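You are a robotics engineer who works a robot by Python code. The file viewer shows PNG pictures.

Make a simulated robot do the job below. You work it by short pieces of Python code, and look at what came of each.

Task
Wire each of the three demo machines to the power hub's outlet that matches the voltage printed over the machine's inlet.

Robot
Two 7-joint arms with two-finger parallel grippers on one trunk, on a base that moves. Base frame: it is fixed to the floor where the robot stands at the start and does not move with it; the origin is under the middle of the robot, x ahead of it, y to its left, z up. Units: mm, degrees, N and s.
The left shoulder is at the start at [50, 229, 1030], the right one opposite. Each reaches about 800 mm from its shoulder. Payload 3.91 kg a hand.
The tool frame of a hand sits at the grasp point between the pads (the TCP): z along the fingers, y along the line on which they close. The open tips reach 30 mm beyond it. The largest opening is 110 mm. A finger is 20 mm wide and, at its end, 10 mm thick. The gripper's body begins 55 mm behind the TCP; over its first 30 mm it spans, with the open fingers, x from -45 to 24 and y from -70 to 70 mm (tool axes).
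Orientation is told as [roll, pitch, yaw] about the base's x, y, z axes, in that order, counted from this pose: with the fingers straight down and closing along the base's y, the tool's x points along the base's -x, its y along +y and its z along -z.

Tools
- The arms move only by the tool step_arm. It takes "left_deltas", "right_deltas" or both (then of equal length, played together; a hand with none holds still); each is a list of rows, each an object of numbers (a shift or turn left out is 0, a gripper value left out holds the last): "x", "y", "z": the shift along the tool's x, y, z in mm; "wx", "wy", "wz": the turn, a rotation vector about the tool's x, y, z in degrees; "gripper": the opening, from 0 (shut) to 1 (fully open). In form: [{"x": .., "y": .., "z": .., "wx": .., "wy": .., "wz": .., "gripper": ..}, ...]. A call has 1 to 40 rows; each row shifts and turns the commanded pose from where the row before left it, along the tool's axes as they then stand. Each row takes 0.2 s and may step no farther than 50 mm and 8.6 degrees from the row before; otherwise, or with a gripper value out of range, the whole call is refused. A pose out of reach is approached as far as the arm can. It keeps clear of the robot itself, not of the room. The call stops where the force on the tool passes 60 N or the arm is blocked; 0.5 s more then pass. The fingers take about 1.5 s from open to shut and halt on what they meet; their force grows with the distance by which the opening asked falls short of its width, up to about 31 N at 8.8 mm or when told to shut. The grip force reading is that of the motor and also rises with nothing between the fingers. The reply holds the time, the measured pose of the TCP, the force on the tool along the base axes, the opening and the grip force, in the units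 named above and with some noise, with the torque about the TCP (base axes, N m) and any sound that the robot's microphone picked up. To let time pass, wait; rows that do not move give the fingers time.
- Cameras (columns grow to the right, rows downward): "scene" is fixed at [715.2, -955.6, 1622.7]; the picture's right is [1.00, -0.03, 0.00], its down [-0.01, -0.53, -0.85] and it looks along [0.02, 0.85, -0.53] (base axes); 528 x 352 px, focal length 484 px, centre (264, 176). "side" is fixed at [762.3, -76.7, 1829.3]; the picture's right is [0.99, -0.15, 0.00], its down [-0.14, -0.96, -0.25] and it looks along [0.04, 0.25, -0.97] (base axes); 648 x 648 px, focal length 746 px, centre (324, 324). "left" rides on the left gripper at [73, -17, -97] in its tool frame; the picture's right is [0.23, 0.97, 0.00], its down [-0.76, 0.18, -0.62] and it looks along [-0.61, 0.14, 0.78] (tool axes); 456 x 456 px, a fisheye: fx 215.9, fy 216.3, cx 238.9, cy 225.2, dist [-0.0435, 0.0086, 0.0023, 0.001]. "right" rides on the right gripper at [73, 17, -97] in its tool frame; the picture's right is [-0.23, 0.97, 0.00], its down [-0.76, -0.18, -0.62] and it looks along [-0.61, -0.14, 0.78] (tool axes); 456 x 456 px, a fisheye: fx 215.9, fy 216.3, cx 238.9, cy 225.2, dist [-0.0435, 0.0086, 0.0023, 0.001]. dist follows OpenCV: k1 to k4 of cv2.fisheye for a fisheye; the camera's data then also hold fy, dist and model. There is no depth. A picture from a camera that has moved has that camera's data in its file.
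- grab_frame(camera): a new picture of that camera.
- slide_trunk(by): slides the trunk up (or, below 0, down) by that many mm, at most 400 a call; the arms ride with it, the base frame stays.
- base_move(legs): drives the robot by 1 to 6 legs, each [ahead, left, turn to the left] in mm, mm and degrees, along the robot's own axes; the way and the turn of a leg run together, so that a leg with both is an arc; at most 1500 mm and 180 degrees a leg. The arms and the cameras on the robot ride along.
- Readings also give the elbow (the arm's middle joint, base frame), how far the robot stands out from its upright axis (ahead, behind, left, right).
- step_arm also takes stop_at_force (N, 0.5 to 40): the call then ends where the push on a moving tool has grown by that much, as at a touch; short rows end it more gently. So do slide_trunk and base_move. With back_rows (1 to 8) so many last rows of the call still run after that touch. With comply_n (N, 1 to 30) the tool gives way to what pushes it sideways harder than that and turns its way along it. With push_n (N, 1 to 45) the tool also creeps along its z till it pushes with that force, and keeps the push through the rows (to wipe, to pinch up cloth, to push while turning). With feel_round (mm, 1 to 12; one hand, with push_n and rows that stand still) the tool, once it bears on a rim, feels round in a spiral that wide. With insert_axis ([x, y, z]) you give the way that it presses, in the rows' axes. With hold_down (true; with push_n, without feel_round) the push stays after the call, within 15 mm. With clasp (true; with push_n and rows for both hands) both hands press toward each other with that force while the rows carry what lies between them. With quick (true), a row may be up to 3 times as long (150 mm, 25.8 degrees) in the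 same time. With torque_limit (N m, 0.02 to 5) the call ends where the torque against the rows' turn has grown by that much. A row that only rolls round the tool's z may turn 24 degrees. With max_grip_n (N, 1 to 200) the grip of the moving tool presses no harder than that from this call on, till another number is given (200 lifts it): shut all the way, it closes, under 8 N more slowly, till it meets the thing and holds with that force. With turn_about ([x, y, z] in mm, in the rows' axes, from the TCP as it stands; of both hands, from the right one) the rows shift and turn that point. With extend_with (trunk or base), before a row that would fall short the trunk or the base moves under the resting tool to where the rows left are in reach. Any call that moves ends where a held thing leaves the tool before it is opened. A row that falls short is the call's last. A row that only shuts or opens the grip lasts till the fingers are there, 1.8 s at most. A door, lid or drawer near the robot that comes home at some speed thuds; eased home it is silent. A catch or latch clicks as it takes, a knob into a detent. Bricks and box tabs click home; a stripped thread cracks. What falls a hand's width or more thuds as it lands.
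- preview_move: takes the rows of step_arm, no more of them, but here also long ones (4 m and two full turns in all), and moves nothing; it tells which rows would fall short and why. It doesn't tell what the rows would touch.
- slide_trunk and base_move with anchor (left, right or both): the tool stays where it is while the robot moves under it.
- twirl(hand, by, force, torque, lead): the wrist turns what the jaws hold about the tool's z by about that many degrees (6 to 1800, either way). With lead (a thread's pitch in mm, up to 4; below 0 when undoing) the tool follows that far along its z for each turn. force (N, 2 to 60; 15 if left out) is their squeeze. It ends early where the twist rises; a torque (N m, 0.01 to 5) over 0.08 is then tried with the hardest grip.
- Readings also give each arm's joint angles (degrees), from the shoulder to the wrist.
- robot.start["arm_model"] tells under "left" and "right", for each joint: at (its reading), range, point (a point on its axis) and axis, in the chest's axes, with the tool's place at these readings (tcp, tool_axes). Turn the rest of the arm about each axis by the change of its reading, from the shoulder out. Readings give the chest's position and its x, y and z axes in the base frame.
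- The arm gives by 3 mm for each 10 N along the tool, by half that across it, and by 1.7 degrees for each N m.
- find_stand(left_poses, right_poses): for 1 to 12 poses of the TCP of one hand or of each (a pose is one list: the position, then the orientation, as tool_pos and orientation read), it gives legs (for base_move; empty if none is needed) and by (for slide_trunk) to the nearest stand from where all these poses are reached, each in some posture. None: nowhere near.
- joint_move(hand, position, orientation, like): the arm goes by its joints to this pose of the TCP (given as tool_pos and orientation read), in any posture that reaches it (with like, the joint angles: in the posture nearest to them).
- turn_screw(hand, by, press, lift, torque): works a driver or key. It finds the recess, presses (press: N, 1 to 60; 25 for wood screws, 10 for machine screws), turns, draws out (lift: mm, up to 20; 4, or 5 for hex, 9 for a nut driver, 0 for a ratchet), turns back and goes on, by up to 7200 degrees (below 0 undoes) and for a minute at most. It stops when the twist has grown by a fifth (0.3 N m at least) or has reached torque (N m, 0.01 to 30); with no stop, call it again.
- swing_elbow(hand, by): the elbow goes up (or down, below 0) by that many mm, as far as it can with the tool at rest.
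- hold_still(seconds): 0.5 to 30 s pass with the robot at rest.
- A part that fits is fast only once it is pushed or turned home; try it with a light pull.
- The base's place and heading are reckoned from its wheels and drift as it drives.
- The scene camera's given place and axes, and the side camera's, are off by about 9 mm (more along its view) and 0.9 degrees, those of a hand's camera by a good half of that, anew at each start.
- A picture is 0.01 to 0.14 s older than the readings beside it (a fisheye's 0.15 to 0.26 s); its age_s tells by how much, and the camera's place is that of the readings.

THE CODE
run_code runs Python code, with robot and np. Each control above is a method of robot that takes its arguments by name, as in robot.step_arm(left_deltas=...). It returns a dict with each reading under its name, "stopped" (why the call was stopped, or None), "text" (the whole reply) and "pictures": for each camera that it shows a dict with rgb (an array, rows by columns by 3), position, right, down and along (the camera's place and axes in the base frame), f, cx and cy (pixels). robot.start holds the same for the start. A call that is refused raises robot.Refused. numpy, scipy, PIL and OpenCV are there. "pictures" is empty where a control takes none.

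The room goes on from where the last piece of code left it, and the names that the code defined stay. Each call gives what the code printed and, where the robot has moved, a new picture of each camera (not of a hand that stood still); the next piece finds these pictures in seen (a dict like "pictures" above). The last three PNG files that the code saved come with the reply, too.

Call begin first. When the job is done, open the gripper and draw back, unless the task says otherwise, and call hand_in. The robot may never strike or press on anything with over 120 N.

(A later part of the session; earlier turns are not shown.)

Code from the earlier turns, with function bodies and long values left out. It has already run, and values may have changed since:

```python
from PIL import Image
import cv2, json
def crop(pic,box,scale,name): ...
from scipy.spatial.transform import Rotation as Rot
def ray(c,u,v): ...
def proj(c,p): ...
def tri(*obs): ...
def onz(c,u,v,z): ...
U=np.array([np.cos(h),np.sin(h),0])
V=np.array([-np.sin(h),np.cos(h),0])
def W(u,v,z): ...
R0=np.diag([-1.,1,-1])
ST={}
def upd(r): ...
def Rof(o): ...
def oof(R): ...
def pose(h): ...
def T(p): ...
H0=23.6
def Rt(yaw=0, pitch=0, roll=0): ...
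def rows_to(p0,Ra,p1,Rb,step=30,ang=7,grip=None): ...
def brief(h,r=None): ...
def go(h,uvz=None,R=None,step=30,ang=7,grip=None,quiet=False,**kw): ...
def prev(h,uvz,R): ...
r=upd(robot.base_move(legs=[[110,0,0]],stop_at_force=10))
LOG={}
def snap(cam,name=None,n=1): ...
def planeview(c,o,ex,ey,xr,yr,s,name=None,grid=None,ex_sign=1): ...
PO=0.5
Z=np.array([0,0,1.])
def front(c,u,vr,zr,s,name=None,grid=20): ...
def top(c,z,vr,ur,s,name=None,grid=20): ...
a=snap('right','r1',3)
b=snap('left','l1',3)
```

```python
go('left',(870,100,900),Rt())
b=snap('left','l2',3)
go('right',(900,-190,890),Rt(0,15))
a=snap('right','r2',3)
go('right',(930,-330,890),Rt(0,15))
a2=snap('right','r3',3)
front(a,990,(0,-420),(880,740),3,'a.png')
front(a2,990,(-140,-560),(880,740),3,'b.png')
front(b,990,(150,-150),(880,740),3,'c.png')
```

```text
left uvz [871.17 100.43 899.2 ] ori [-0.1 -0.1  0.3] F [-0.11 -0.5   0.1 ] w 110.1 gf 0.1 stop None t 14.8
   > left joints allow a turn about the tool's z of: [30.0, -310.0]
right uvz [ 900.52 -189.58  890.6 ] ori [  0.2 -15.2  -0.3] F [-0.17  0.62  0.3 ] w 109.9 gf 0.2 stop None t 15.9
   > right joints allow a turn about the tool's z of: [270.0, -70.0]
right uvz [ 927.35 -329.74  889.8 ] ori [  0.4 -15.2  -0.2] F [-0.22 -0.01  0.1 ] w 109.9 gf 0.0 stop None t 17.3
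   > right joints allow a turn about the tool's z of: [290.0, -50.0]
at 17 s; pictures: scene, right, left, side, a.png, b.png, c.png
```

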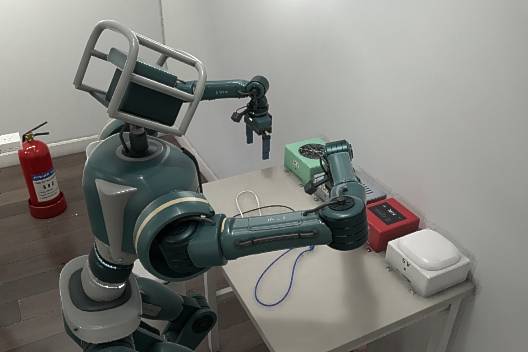

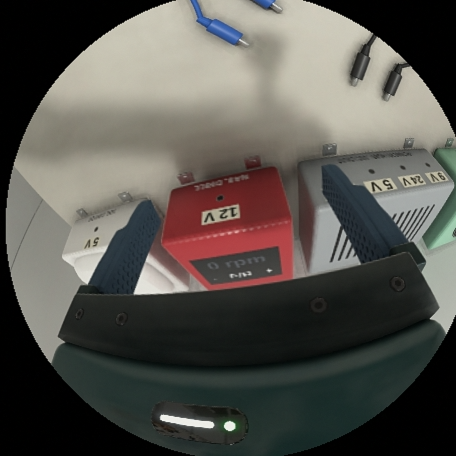

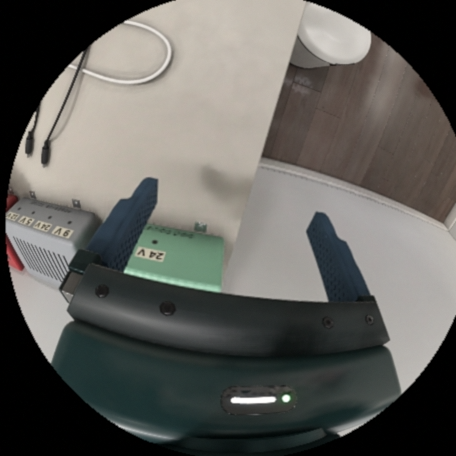

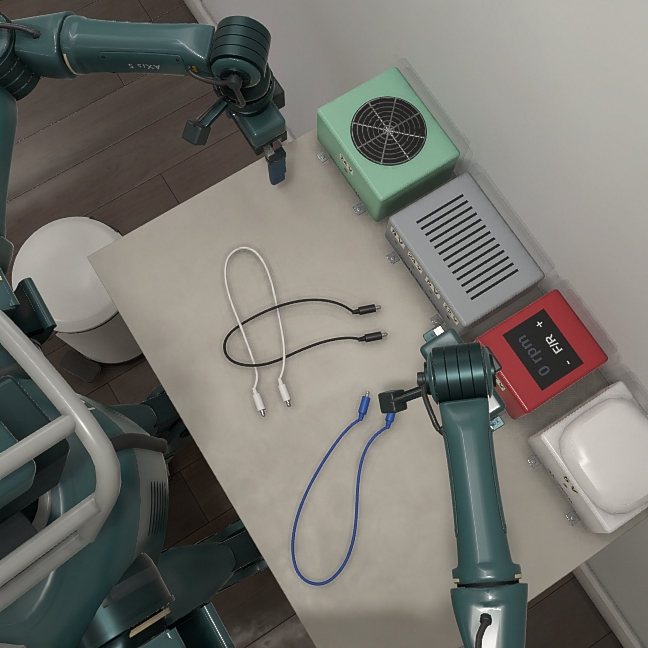

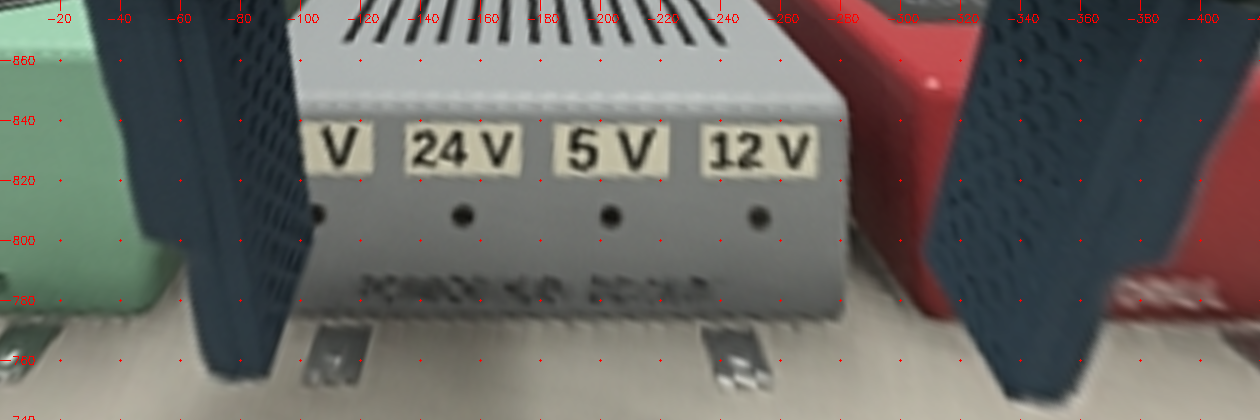

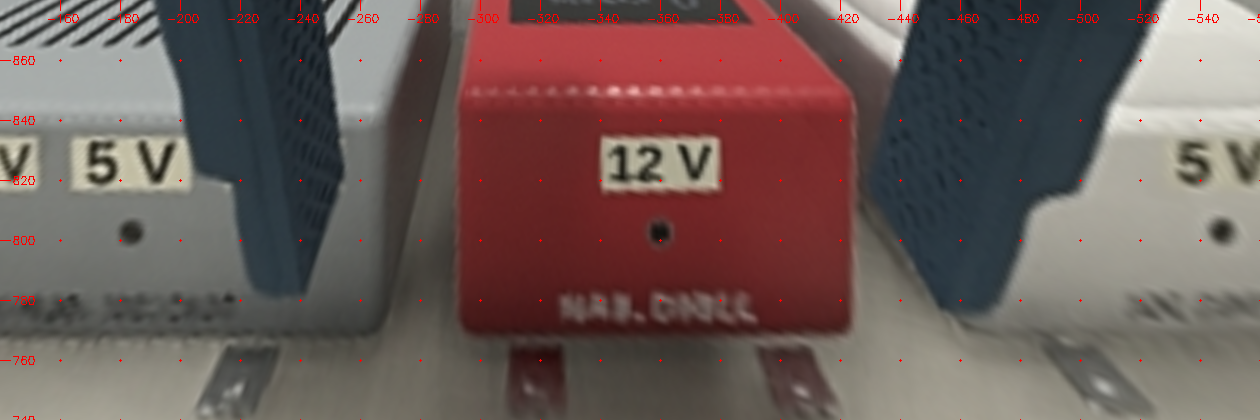

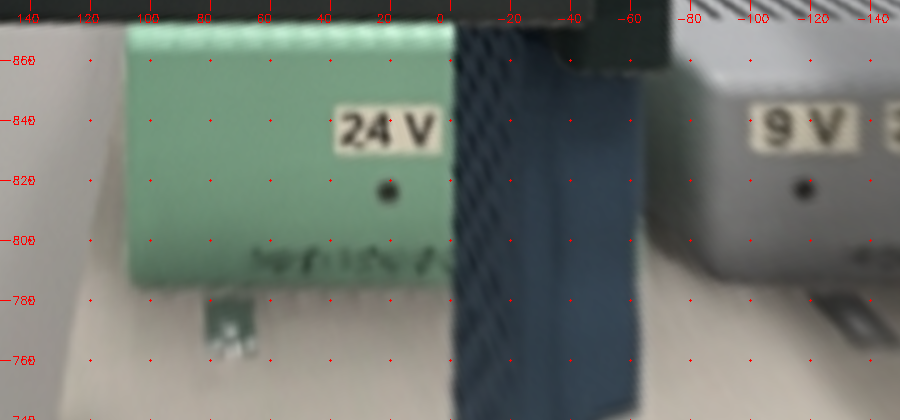

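```python
def blob(c,u,v,r=6,dark=True):
    # u,v in continuous px coords (pixel centre = i+0.5)
    g=c['rgb'].astype(float).max(2)
    for it in range(4):
        i,j=int(u),int(v)
        w=g[j-r:j+r+1,i-r:i+r+1]
        yy,xx=np.mgrid[j-r:j+r+1,i-r:i+r+1]
        rr=np.hypot(xx+.5-u,yy+.5-v)
        bg=np.median(w[(rr>r-1.5)&(rr<=r+.5)])
        d=(bg-w) if dark else (w-bg)
        d=np.clip(d-0.3*d[rr<r].max(),0,None)*(rr<r)
        u=(d*(xx+.5)).sum()/d.sum();v=(d*(yy+.5)).sum()/d.sum()
    return u,v
def fb(name,u,v,z,r=6):
    c=LOG[name];p=proj(c,W(u,v,z));return (c,*blob(c,*p,r))
O={'h2':[fb('r1',964,-155.5,831.5),fb('r2',990,-154,808),(LOG['r3'],*blob(LOG['r3'],400.5,167,5))],
'h3':[fb('r1',964,-197,831.5),fb('r2',990,-203.5,808),fb('r3',990,-183.5,803)],
'h4':[fb('r1',964,-239,831.5),fb('r2',990,-253,808)],
'gL':[fb('l1',964,25,837.5),fb('l2',990,20.5,816)],
'h1L':[fb('l1',964,-88.5,838,4),fb('l2',990,-118,817,4)]}
for k,o in O.items():
    p,e=tri(*o);print(k,T(p),e,[np.round(x[1:],1) for x in o])
```

```text
h2 [ 970.71 -155.39  824.29] [1.8, 0.7, 1.5] [array([301.9, 263.9]), array([282.8, 205. ]), array([402.8, 167.6])]
h3 [ 971.24 -199.63  823.72] [1.7, 0.7, 1.6] [array([246.1, 273.2]), array([240. , 213.2]), array([371.7, 171.4])]
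h4 [ 985.24 -250.35  812.74] [1.0, 1.0] [array([194.1, 279.6]), array([199.1, 221.2])]
gL [986.53  21.88 819.32] [0.1, 0.1] [array([178.7, 264.8]), array([154.9, 241.7])]
h1L [ 991.3  -119.03  815.84] [0.3, 0.3] [array([ 56.2, 235.1]), array([ 69.5, 222. ])]
at 17 s; pictures: none, as the robot has not moved
```

```python
for i in range(6):
    r=robot.grab_frame(camera='right');c=r['pictures']['right']
    if i==0: print(r.keys())
    print(T(c['position']),np.round(np.array(c['along'])*1000),np.round(blob(c,220,198),2), r.get('right_tool_pos'), r.get('right_orientation'),r.get('t'))
for i in range(5):
    r=upd(robot.hold_still(seconds=0.5));print(r['right_tool_pos'],r['right_orientation'],r['chest position'],r['right_joint angles'])
```

```text
dict_keys(['stopped', 'text', 'taken', 'pictures'])
[ 830.71 -314.15  963.5 ] [ 779.  190. -598.] [220.21 198.06] None None None
[ 830.71 -314.15  963.5 ] [ 779.  190. -598.] [220.23 198.04] None None None
[ 830.71 -314.15  963.5 ] [ 779.  190. -598.] [220.23 198.05] None None None
[ 830.71 -314.15  963.5 ] [ 779.  190. -598.] [220.22 198.05] None None None
[ 830.71 -314.15  963.5 ] [ 779.  190. -598.] [220.22 198.05] None None None
[ 830.71 -314.15  963.5 ] [ 779.  190. -598.] [220.2  198.06] None None None
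[982.4, 67.6, 889.9] [0.3, -15.0, 23.3] [457.6, -30.3, 1028.8] [104.2, 31.6, -100.7, 95.9, -91.8, 78.7, -115.5]
[982.4, 67.7, 889.9] [0.3, -15.0, 23.3] [457.6, -30.3, 1028.8] [104.2, 31.6, -100.7, 95.9, -91.8, 78.7, -115.5]
[982.4, 67.8, 889.8] [0.3, -15.0, 23.3] [457.6, -30.3, 1028.8] [104.2, 31.6, -100.7, 95.9, -91.8, 78.7, -115.5]
[982.4, 67.8, 889.8] [0.3, -15.0, 23.3] [457.6, -30.3, 1028.8] [104.2, 31.6, -100.7, 95.9, -91.8, 78.7, -115.5]
[982.4, 67.7, 889.8] [0.3, -15.0, 23.3] [457.6, -30.3, 1028.8] [104.2, 31.6, -100.7, 95.9, -91.8, 78.7, -115.5]
at 20 s; pictures: scene, side
```

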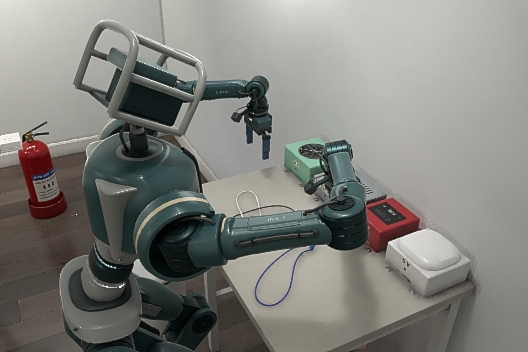

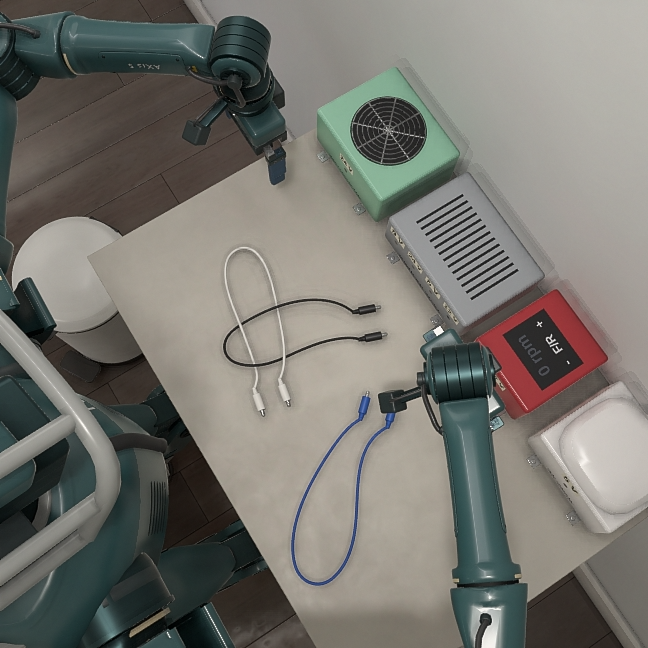

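```python
def look(h,name,n=2):
    upd(robot.hold_still(seconds=0.5))
    c=snap(h,name,n);c['tp'],c['tR']=pose(h);c['hand']=h;c['w']=ST[h+'_gripper_width'];c['q']=ST[h+'_joint angles'];return c
look('right','c0')
cal=[((900,-270,870),Rt(25,0)),((890,-200,880),Rt(45,10)),((900,-190,870),Rt(0,0)),((900,-180,880),Rt(-30,5)),((860,-220,950),Rt(-10,0)),((930,-210,870),Rt(0,30)),((900,-230,880),Rt(0,10,15)),((900,-260,880),Rt(0,10,-15)),((920,-350,870),Rt(0,0)),((900,-430,880),Rt(20,10)),((920,-510,880),Rt(0,5))]
for i,(p,R) in enumerate(cal):
    go('right',p,R,quiet=True);look('right','c%d'%(i+1));brief('right')
ims=[LOG['c%d'%i]['rgb'] for i in range(12)]
Image.fromarray(np.vstack([np.hstack(ims[i*4:i*4+4]) for i in range(3)])).save('a.png')
```

```text
right uvz [ 899.29 -269.58  870.  ] ori [ 0.1  0.1 25.1] F [ 0.01 -0.22 -0.3 ] w 109.9 gf 0.1 stop None t 22.2
right uvz [ 891.94 -200.23  877.9 ] ori [-0.6 -9.9 45. ] F [0.16 0.37 0.1 ] w 109.9 gf 0.2 stop None t 24.0
right uvz [ 899.76 -188.81  870.3 ] ori [0.1 0.3 0.3] F [0.49 0.11 0.8 ] w 109.9 gf 0.1 stop None t 26.4
right uvz [ 898.49 -180.73  879.9 ] ori [  0.1  -5.  -30.2] F [ 0.37 -1.15  0.1 ] w 109.9 gf 0.0 stop None t 28.3
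right uvz [ 861.99 -220.32  950.1 ] ori [-0.1 -0.2 -9.9] F [ 0.08  0.18 -0.5 ] w 109.9 gf 0.1 stop None t 29.9
right uvz [ 929.97 -208.34  869.5 ] ori [  0.1 -29.8  -0.1] F [-0.92  0.4   0.1 ] w 109.9 gf 0.0 stop None t 31.7
right uvz [ 899.33 -230.53  881.5 ] ori [ 15.2 -10.6  -0.3] F [ 0.33 -0.25 -0.1 ] w 109.9 gf 0.1 stop None t 33.4
right uvz [ 899.61 -260.11  879.2 ] ori [-15.2  -9.8   0.3] F [-0.46  0.2  -0.3 ] w 109.9 gf 0.1 stop None t 35.6
right uvz [ 921.57 -352.21  868.3 ] ori [-0.1  0.3  0. ] F [-0.3  -0.19 -0.5 ] w 109.9 gf 0.1 stop None t 37.4
right uvz [ 898.8  -429.56  882.6 ] ori [-0.2 -9.9 20.2] F [-0.27  0.12 -0.5 ] w 109.9 gf 0.1 stop None t 39.1
right uvz [ 919.33 -508.7   880.2 ] ori [ 0.4 -5.1 -0.3] F [-0.03  0.67 -0.2 ] w 109.9 gf 0.1 stop None t 40.6
at 41 s; pictures: scene, right, side, a.png
```

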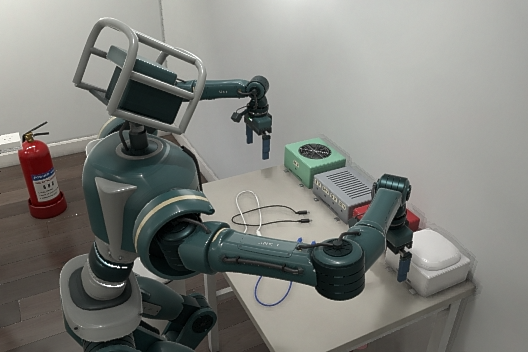

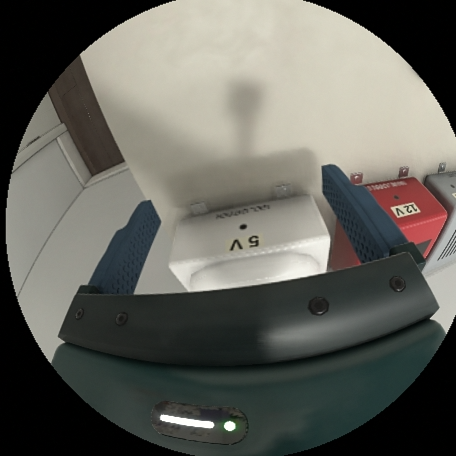

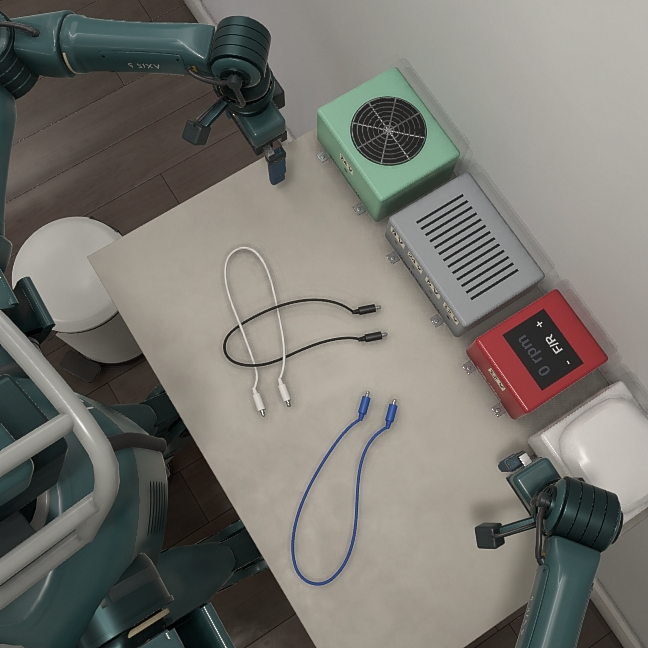

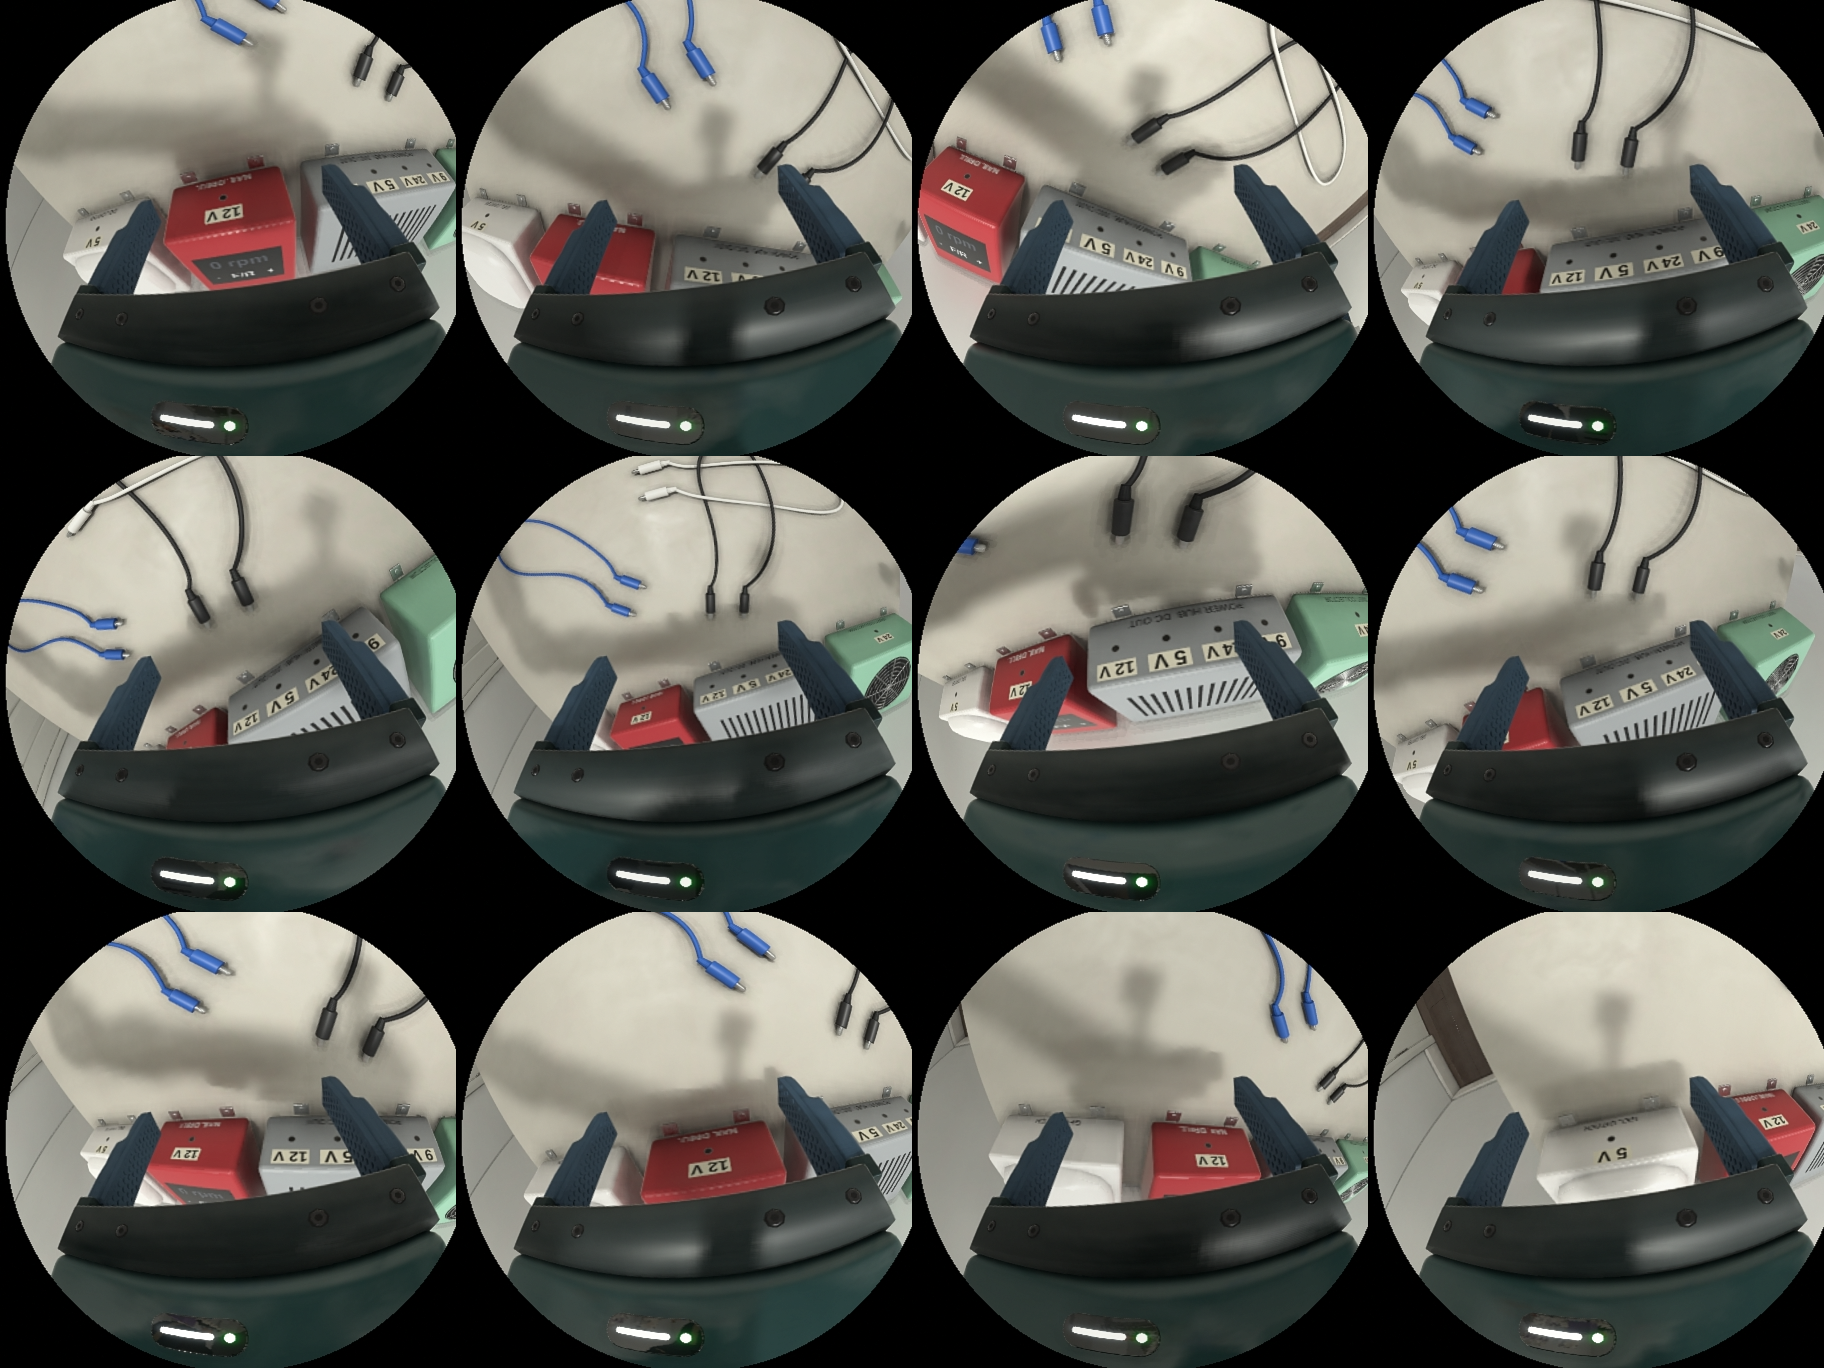

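```python
from scipy.optimize import least_squares
man={0:dict(r=(220,198),h3=(372,171),h2=(402,167),w=(88,230)),
1:dict(h4=(699,258),h3=(745,264),w=(487,210)),
2:dict(r=(967,176),h3=(1112,229),h2=(1150,243),h1=(1178,255)),
3:dict(h4=(1571,259),h3=(1618,253),h2=(1664,246),g=(1799,213)),
4:dict(h4=(245,707),h3=(278,689),h2=(317,662)),
5:dict(h4=(708,686),h3=(738,678),h2=(768,669),r=(641,709),g=(877,629)),
6:dict(h4=(1116,648),h3=(1166,638),h2=(1218,629),r=(1027,668),g=(1350,614),w=(962,689)),
7:dict(h4=(1585,695),h3=(1627,677),h2=(1668,661),g=(1763,630),w=(1414,750)),
8:dict(r=(187,1138),h4=(292,1139),w=(108,1141)),
9:dict(r=(708,1151),h3=(858,1116),h2=(885,1111),w=(555,1177)),
10:dict(r=(1208,1145)),
11:dict(w=(1611,1139),r=(1765,1109))}
obs=[]
for i,d in man.items():
    c=LOG['c%d'%i]
    for k,(u,v) in d.items():
        u-=456*(i%4);v-=456*(i//4)
        b=blob(c,u+.5,v+.5,6 if abs(u-239)<130 else 4)
        if np.hypot(b[0]-u-.5,b[1]-v-.5)<2.5: obs.append(('c%d'%i,k,b))
        else: print('skip',i,k,b,u,v)
names=['h1','h2','h3','h4','g','r','w']
def corr(c,x):
    R=np.stack([c['right'],c['down'],c['along']],1)
    R2=R@Rot.from_rotvec(x[3:6],degrees=True).as_matrix()
    d=dict(c);d['position']=c['position']+R@x[:3];d['right'],d['down'],d['along']=R2.T
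    if len(x)>6: d['f']=c['f']*(1+x[6]/100);d['fy']=c['fy']*(1+x[6]/100)
    return d
init=dict(h1=-108,h2=-155,h3=-200,h4=-247,g=25,r=-360,w=-535)
def fit(obs,names,nx=6,prior=True):
    def res(x):
        o=[]
        for n,k,b in obs:
            j=names.index(k);o+=list(proj(corr(LOG[n],x[:nx]),W(*x[nx+3*j:nx+3+3*j]))-b)
        o+=list(x[:3]/5*.3)+list(x[3:6]/0.7*.3)
        o+=list((x[nx:]-x0[nx:])*1e-3)
        return np.array(o)
    x0=np.r_[np.zeros(nx),np.array([[980,init[k],815] for k in names]).ravel()]
    s=least_squares(res,x0,loss='soft_l1')
    print('mount',s.x[:nx],'rms',np.sqrt(np.mean(s.fun[:2*len(obs)]**2)))
    for j,k in enumerate(names):print(k,s.x[nx+3*j:nx+3+3*j])
    return s
s=fit(obs,names)
for o,e in zip(obs,s.fun[:2*len(obs)].reshape(-1,2)):print(o[0],o[1],e,end='; ')
s7=fit(obs,names,7)
```

```text
skip 0 r (np.float64(223.0508418980975), np.float64(197.65350973102997)) 220 198
skip 0 w (np.float64(87.18048359240068), np.float64(219.2806563039724)) 88 230
skip 1 h4 (np.float64(247.04240390482002), np.float64(259.23947528981085)) 243 258
skip 1 w (np.float64(31.247553155585553), np.float64(215.43688828889634)) 31 210
skip 2 h3 (np.float64(207.48299319727892), np.float64(219.07369614512473)) 200 229
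skip 2 h2 (np.float64(237.6741935483871), np.float64(231.1483870967742)) 238 243
skip 2 h1 (np.float64(260.8266646760227), np.float64(254.75709166915493)) 266 255
skip 3 h4 (np.float64(201.4241379310345), np.float64(261.99655172413793)) 203 259
skip 3 h3 (np.float64(245.37060599525557), np.float64(255.37901660556392)) 250 253
skip 3 h2 (np.float64(291.57836492640047), np.float64(247.52541565180556)) 296 246
skip 3 g (np.float64(431.04665977961434), np.float64(216.20773071625345)) 431 213
skip 4 h3 (np.float64(278.6445849367785), np.float64(230.4224848818032)) 278 233
skip 5 h4 (np.float64(256.1426133593369), np.float64(230.4663578742077)) 252 230
skip 5 h3 (np.float64(287.4651442307692), np.float64(220.33533653846155)) 282 222
skip 5 h2 (np.float64(318.7082662372518), np.float64(210.04106280193238)) 312 213
skip 6 r (np.float64(110.1643137254902), np.float64(216.90235294117647)) 115 212
skip 6 g (np.float64(436.5071428571428), np.float64(148.40714285714284)) 438 158
skip 6 w (np.float64(45.65989847715736), np.float64(225.80795262267347)) 50 233
skip 7 h4 (np.float64(221.11439124196207), np.float64(235.0881915289366)) 217 239
skip 7 h3 (np.float64(262.719840187098), np.float64(220.23864743714677)) 259 221
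skip 7 g (np.float64(391.8684210526316), np.float64(163.99122807017545)) 395 174
skip 8 r (np.float64(191.72356739305891), np.float64(227.16747376916868)) 187 226
skip 9 h3 (np.float64(401.3881334981458), np.float64(209.86495673671197)) 402 204
skip 9 h2 (np.float64(428.70008183306055), np.float64(203.70253682487726)) 429 199
mount [ 4.03 -2.07 13.54 -0.01 -0.22 -0.73] rms 1.7079878331178966
h1 [ 980. -108.  815.]
h2 [ 979.25 -153.56  812.85]
h3 [ 980.13 -197.81  812.71]
h4 [ 980.05 -242.21  813.  ]
g [976.93  23.03 810.67]
r [ 980.6  -351.7   813.66]
w [ 980.28 -515.47  816.89]
c0 h3 [-0.59 -0.06]; c0 h2 [ 0.08 -0.3 ]; c1 h3 [0.61 0.13]; c2 r [-0.4   0.11]; c4 h4 [ 0.02 -0.42]; c4 h2 [ 0.06 -0.25]; c5 r [0.89 0.2 ]; c5 g [0. 0.]; c6 h4 [-0.11  0.12]; c6 h3 [-0.06  0.1 ]; c6 h2 [-0.15  0.01]; c7 h2 [0.06 0.54]; c7 w [-0.71  0.23]; c8 h4 [-0.03  0.21]; c8 w [-0.74  0.05]; c9 r [-0.26 -0.58]; c9 w [ 9.52 -4.54]; c10 r [ 0.01 -0.42]; c11 w [-0.08  0.99]; c11 r [0.24 0.56]; mount [ 4.31  3.55 32.07  0.07 -0.27 -0.81 -7.73] rms 1.1430753188755773
h1 [ 980. -108.  815.]
h2 [ 977.37 -156.81  821.21]
h3 [ 980.97 -199.13  819.08]
h4 [ 979.91 -241.98  820.06]
g [976.51  31.72 819.77]
r [ 982.15 -352.37  819.68]
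w [ 971.98 -514.14  832.37]
at 41 s; pictures: none, as the robot has not moved
```

```python
from scipy import ndimage as ndi
def findhole(c,p,rad=7):
    # search for round dark dot near projection of p
    uv=proj(c,p)
    if not(8<uv[0]<448 and 8<uv[1]<448): return None
    sz=np.linalg.norm(proj(c,p+V*3)-uv)+np.linalg.norm(proj(c,p+Z*3)-uv);sz/=2
    g=c['rgb'].astype(float).max(2)
    lg=np.log(g+10);sg=max(1.0,sz/1.4)
    L=ndi.gaussian_laplace(lg,sg)*sg*sg
    yy,xx=np.mgrid[:456,:456];m=np.hypot(xx+.5-uv[0],yy+.5-uv[1])<rad
    j,i=np.unravel_index(np.argmax(np.where(m,L,-9)),L.shape)
    if L[j,i]<0.15: return None
    try: b=blob(c,i+.5,j+.5,int(np.ceil(sz*1.3+1.5)))
    except Exception: return None
    return b
HP={k:np.array([980,v,813.]) for k,v in dict(h1=-109,h2=-153.5,h3=-198,h4=-242,g=23,r=-352,w=-517).items()}
def collect(views,mount,HP,rad=7):
    obs=[];tiles=[]
    for n in views:
        c=corr(LOG[n],mount)
        for k,p in HP.items():
            b=findhole(c,W(*p),rad)
            if b is None or not np.all(np.isfinite(b)): continue
            t=cv2.getRectSubPix(c['rgb'],(31,31),(b[0]-.5,b[1]-.5));t=cv2.resize(t,None,fx=4,fy=4,interpolation=cv2.INTER_CUBIC)
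            cv2.circle(t,(62,62),1,(255,255,0),-1);cv2.putText(t,'%d %s %s'%(len(obs),n,k),(2,12),0,.45,(255,255,0),1)
            obs.append((n,k,np.array(b)));tiles.append(t)
    while len(tiles)%10:tiles.append(np.zeros_like(tiles[0]))
    Image.fromarray(np.vstack([np.hstack(tiles[i:i+10]) for i in range(0,len(tiles),10)])).save('a.png')
    return obs
obs=collect(['c%d'%i for i in range(12)]+['r1','r2'],s.x[:6],HP)
```

```text
at 41 s; pictures: a.png
```

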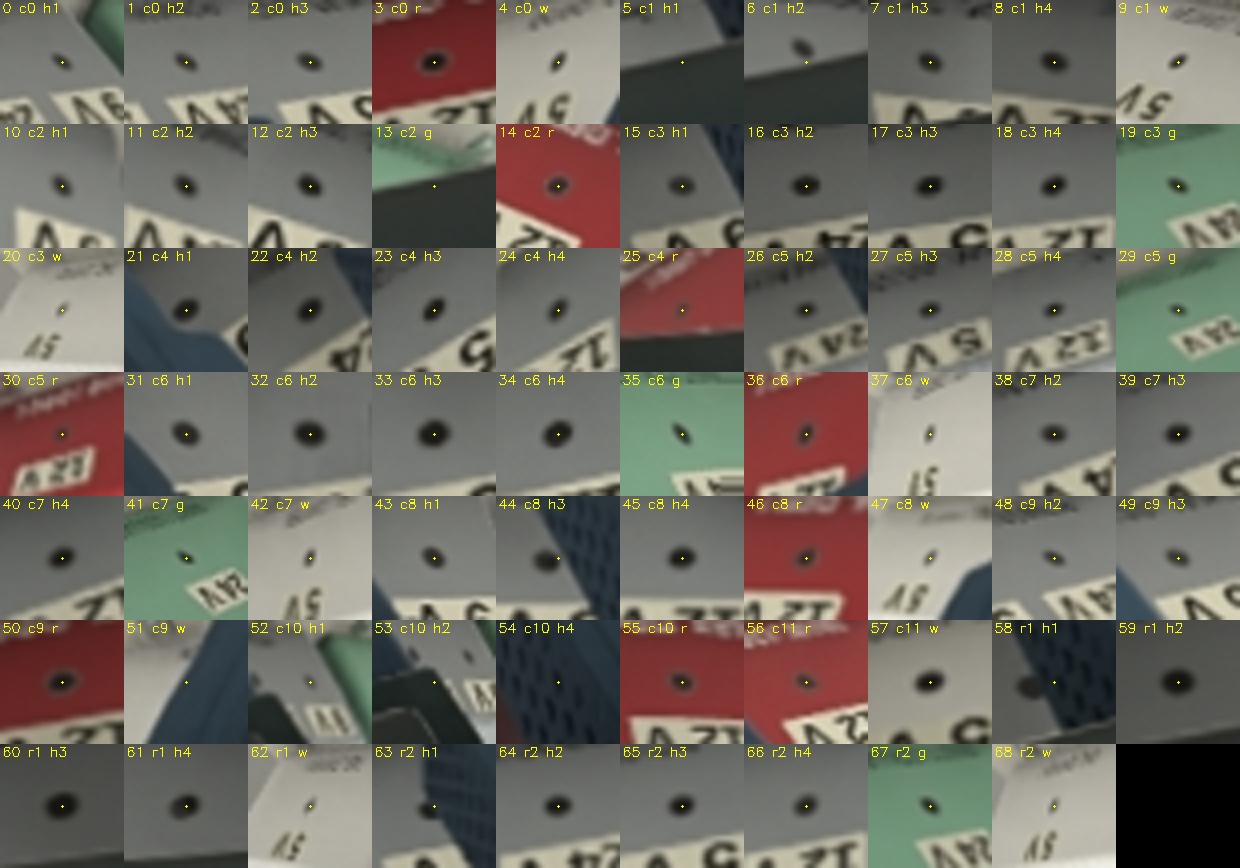

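```python
bad={5,6,13,21,44,51,53,54,58,63}
obsR=[o for i,o in enumerate(obs) if i not in bad]
s=fit(obsR,names)
for o,e in zip(obsR,s.fun[:2*len(obsR)].reshape(-1,2)):print(o[0],o[1],e,end='; ')
print()
s7=fit(obsR,names,7)
c=LOG['c3'];
print('nominal in tool',c['tR'].T@(c['position']-c['tp']))
d=corr(c,s.x[:6]);print('fit in tool',c['tR'].T@(d['position']-c['tp']))
def tool2w(c,p): return c['tp']+np.array(p,float)@c['tR'].T
im=cv2.resize(c['rgb'],None,fx=3,fy=3,interpolation=cv2.INTER_CUBIC)
for cc,col in((c,(255,0,0)),(d,(0,255,0))):
    for x in(-10,10):
        for y in(-65,-55,55,65):
            q=proj(cc,tool2w(c,[x,y,30]))*3;cv2.circle(im,(int(q[0]),int(q[1])),2,col,-1)
Image.fromarray(im[400:900,250:1200]).save('a.png')
```

```text
mount [ 1.29 -2.25 13.51  0.03  0.47 -0.62] rms 0.5493399807379609
h1 [ 977.01 -110.01  813.89]
h2 [ 978.34 -153.74  813.29]
h3 [ 979.19 -197.94  813.04]
h4 [ 980.61 -242.55  812.22]
g [975.11  23.09 814.55]
r [ 980.64 -351.19  813.32]
w [ 983.04 -516.04  813.21]
c0 h1 [-0.19 -0.32]; c0 h2 [-0.53 -0.19]; c0 h3 [-0.88 -0.07]; c0 r [-0.73 -0.06]; c0 w [-0.35 -0.  ]; c1 h3 [ 0.99 -0.14]; c1 h4 [ 0.56 -0.26]; c1 w [ 0.63 -0.1 ]; c2 h1 [0.02 0.25]; c2 h2 [-0.21  0.32]; c2 h3 [-0.37  0.25]; c2 r [-0.83  0.25]; c3 h1 [ 0.19 -0.38]; c3 h2 [ 0.31 -0.27]; c3 h3 [ 0.24 -0.07]; c3 h4 [ 0.19 -0.08]; c3 g [-0.09 -0.21]; c3 w [-0.14 -0.11]; c4 h2 [-0.3  -0.13]; c4 h3 [-0.1  -0.15]; c4 h4 [ 0.13 -0.3 ]; c4 r [-0.41 -0.31]; c5 h2 [0.55 0.33]; c5 h3 [0.53 0.39]; c5 h4 [0.4  0.52]; c5 g [0.11 0.44]; c5 r [0.33 0.19]; c6 h1 [0.08 0.36]; c6 h2 [0.29 0.34]; c6 h3 [0.33 0.27]; c6 h4 [0.18 0.1 ]; c6 g [-0.23  0.51]; c6 r [0.2 0.2]; c6 w [ 0.27 -0.05]; c7 h2 [-0.02  0.52]; c7 h3 [-0.36  0.55]; c7 h4 [-0.89  0.7 ]; c7 g [0.26 0.27]; c7 w [-0.37  0.18]; c8 h1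 [-0.37  0.37]; c8 h4 [-0.14  0.18]; c8 r [0.21 0.1 ]; c8 w [-0.02 -0.13]; c9 h2 [ 0.17 -0.34]; c9 h3 [ 0.08 -0.32]; c9 r [ 0.86 -0.57]; c10 h1 [-0.02 -0.63]; c10 r [ 0.21 -0.43]; c11 r [-0.4   0.57]; c11 w [0.16 0.75]; r1 h2 [-1.11  0.36]; r1 h3 [-0.91  0.35]; r1 h4 [-0.83  0.32]; r1 w [-0.18  0.08]; r2 h2 [ 0.64 -2.15]; r2 h3 [ 0.47 -2.15]; r2 h4 [ 0.43 -1.97]; r2 g [ 0.05 -1.84]; r2 w [ 0.01 -0.96]; 
mount [ 1.28 -2.32 12.96  0.02  0.47 -0.62  0.21] rms 0.5490016293373174
h1 [ 977.32 -109.79  813.6 ]
h2 [ 978.42 -153.69  813.19]
h3 [ 979.2  -197.93  813.  ]
h4 [ 980.59 -242.55  812.2 ]
g [975.04  22.77 814.57]
r [ 980.63 -351.19  813.28]
w [ 983.24 -516.09  812.96]
nominal in tool [ 72.92  16.18 -95.79]
fit in tool [ 66.15  15.93 -83.82]
at 41 s; pictures: a.png
```

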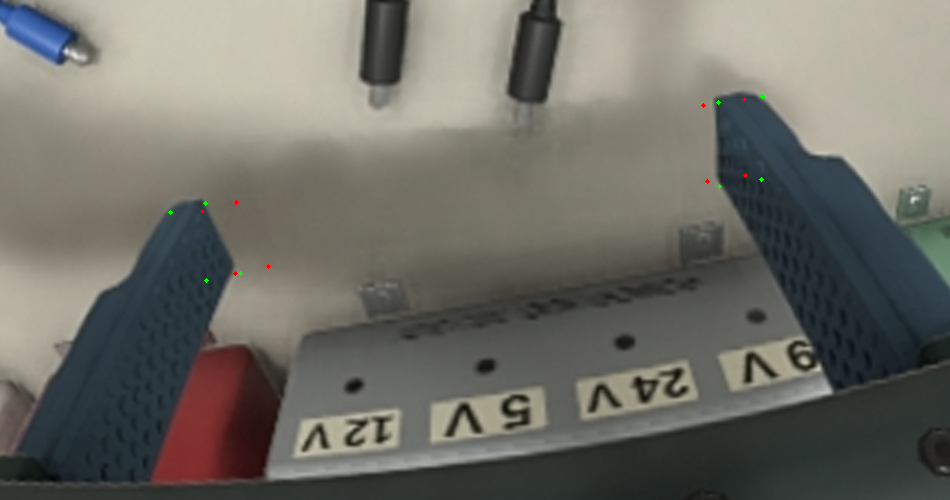

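```python
obsR=[o for o in obsR if o[0] not in('r1','r2')]
s=fit(obsR,names)
MOUNT={'right':s.x[:6].copy()}
HR={k:s.x[6+3*j:9+3*j].copy() for j,k in enumerate(names)}
go('right',(850,-480,930),Rt())
look('left','d0')
cal=[((900,30,870),Rt(0,0)),((900,0,880),Rt(-30,10)),((890,-80,880),Rt(-45,5)),((900,-130,870),Rt(0,0)),((900,-100,880),Rt(20,10)),((850,-100,950),Rt(0,0)),((925,-70,870),Rt(0,30)),((900,-60,880),Rt(0,10,15)),((900,-30,880),Rt(0,10,-15)),((915,-170,870),Rt(-10,10)),((915,10,865),Rt(0,10))]
for i,(p,R) in enumerate(cal):
    go('left',p,R,quiet=True);look('left','d%d'%(i+1));brief('left')
ims=[LOG['d%d'%i]['rgb'] for i in range(12)]
Image.fromarray(np.vstack([np.hstack(ims[i*4:i*4+4]) for i in range(3)])).save('b.png')
obs=collect(['d%d'%i for i in range(12)],np.zeros(6),HR,9)
```

```text
mount [ 1.76 -2.61 13.68 -0.07  0.37 -0.69] rms 0.3589220896258818
h1 [ 977.41 -109.82  813.37]
h2 [ 978.42 -153.76  812.99]
h3 [ 979.18 -197.95  812.9 ]
h4 [ 980.37 -242.46  812.33]
g [974.98  22.89 813.86]
r [ 980.71 -351.21  813.31]
w [ 982.8  -515.88  813.63]
right uvz [ 848.57 -478.33  928.5 ] ori [-0.1 -0.2  0. ] F [-0.37 -0.6   0.5 ] w 109.9 gf 0.1 stop None t 41.9
   > right joints allow a turn about the tool's z of: [310.0, -40.0]
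left uvz [898.8  30.3 870.3] ori [ 0.2  0.1 -0.2] F [0.  0.  0.2] w 110.1 gf 0.0 stop None t 43.9
left uvz [899.18  -0.31 878.1 ] ori [ -0.1 -10.1 -29.7] F [-0.44 -0.25 -0.6 ] w 110.1 gf 0.1 stop None t 45.8
left uvz [892.49 -79.56 881.5 ] ori [  0.1  -5.  -45.3] F [ 0.21 -0.53  0.6 ] w 110.1 gf 0.0 stop None t 47.5
left uvz [ 898.43 -130.17  869.5 ] ori [ 0.1 -0.1  0. ] F [ 0.05  0.85 -0.8 ] w 110.1 gf 0.0 stop None t 49.8
left uvz [900.95 -99.41 880.  ] ori [-0.2 -9.9 20.2] F [-0.54  1.    0.5 ] w 110.1 gf 0.1 stop None t 51.5
left uvz [ 848.6  -100.11  948.  ] ori [0.  0.3 0. ] F [-0.16  1.38 -0.2 ] w 110.1 gf 0.1 stop None t 53.2
left uvz [925.88 -70.58 869.9 ] ori [  0.3 -30.3   0.1] F [ 0.03 -0.67  0.5 ] w 110.1 gf 0.1 stop None t 55.1
left uvz [898.51 -60.04 881.5 ] ori [ 14.6 -10.   -0.1] F [ 0.09 -0.04 -0.7 ] w 110.1 gf 0.1 stop None t 56.8
left uvz [901.45 -30.33 882.5 ] ori [-14.9 -10.    0.1] F [ 0.33 -0.25  0.1 ] w 110.1 gf 0.2 stop None t 58.7
left uvz [ 912.29 -166.13  867.3 ] ori [  0.2 -10.  -10.4] F [-0.13 -1.04  0.1 ] w 110.1 gf 0.1 stop None t 60.6
left uvz [916.9    6.79 864.8 ] ori [ -0.1 -10.2   0. ] F [ 0.23 -0.21  0.1 ] w 110.1 gf 0.1 stop None t 62.7
code8:13: RuntimeWarning: invalid value encountered in scalar divide
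  u=(d*(xx+.5)).sum()/d.sum();v=(d*(yy+.5)).sum()/d.sum()
at 63 s; pictures: scene, right, left, side, b.png, a.png
```

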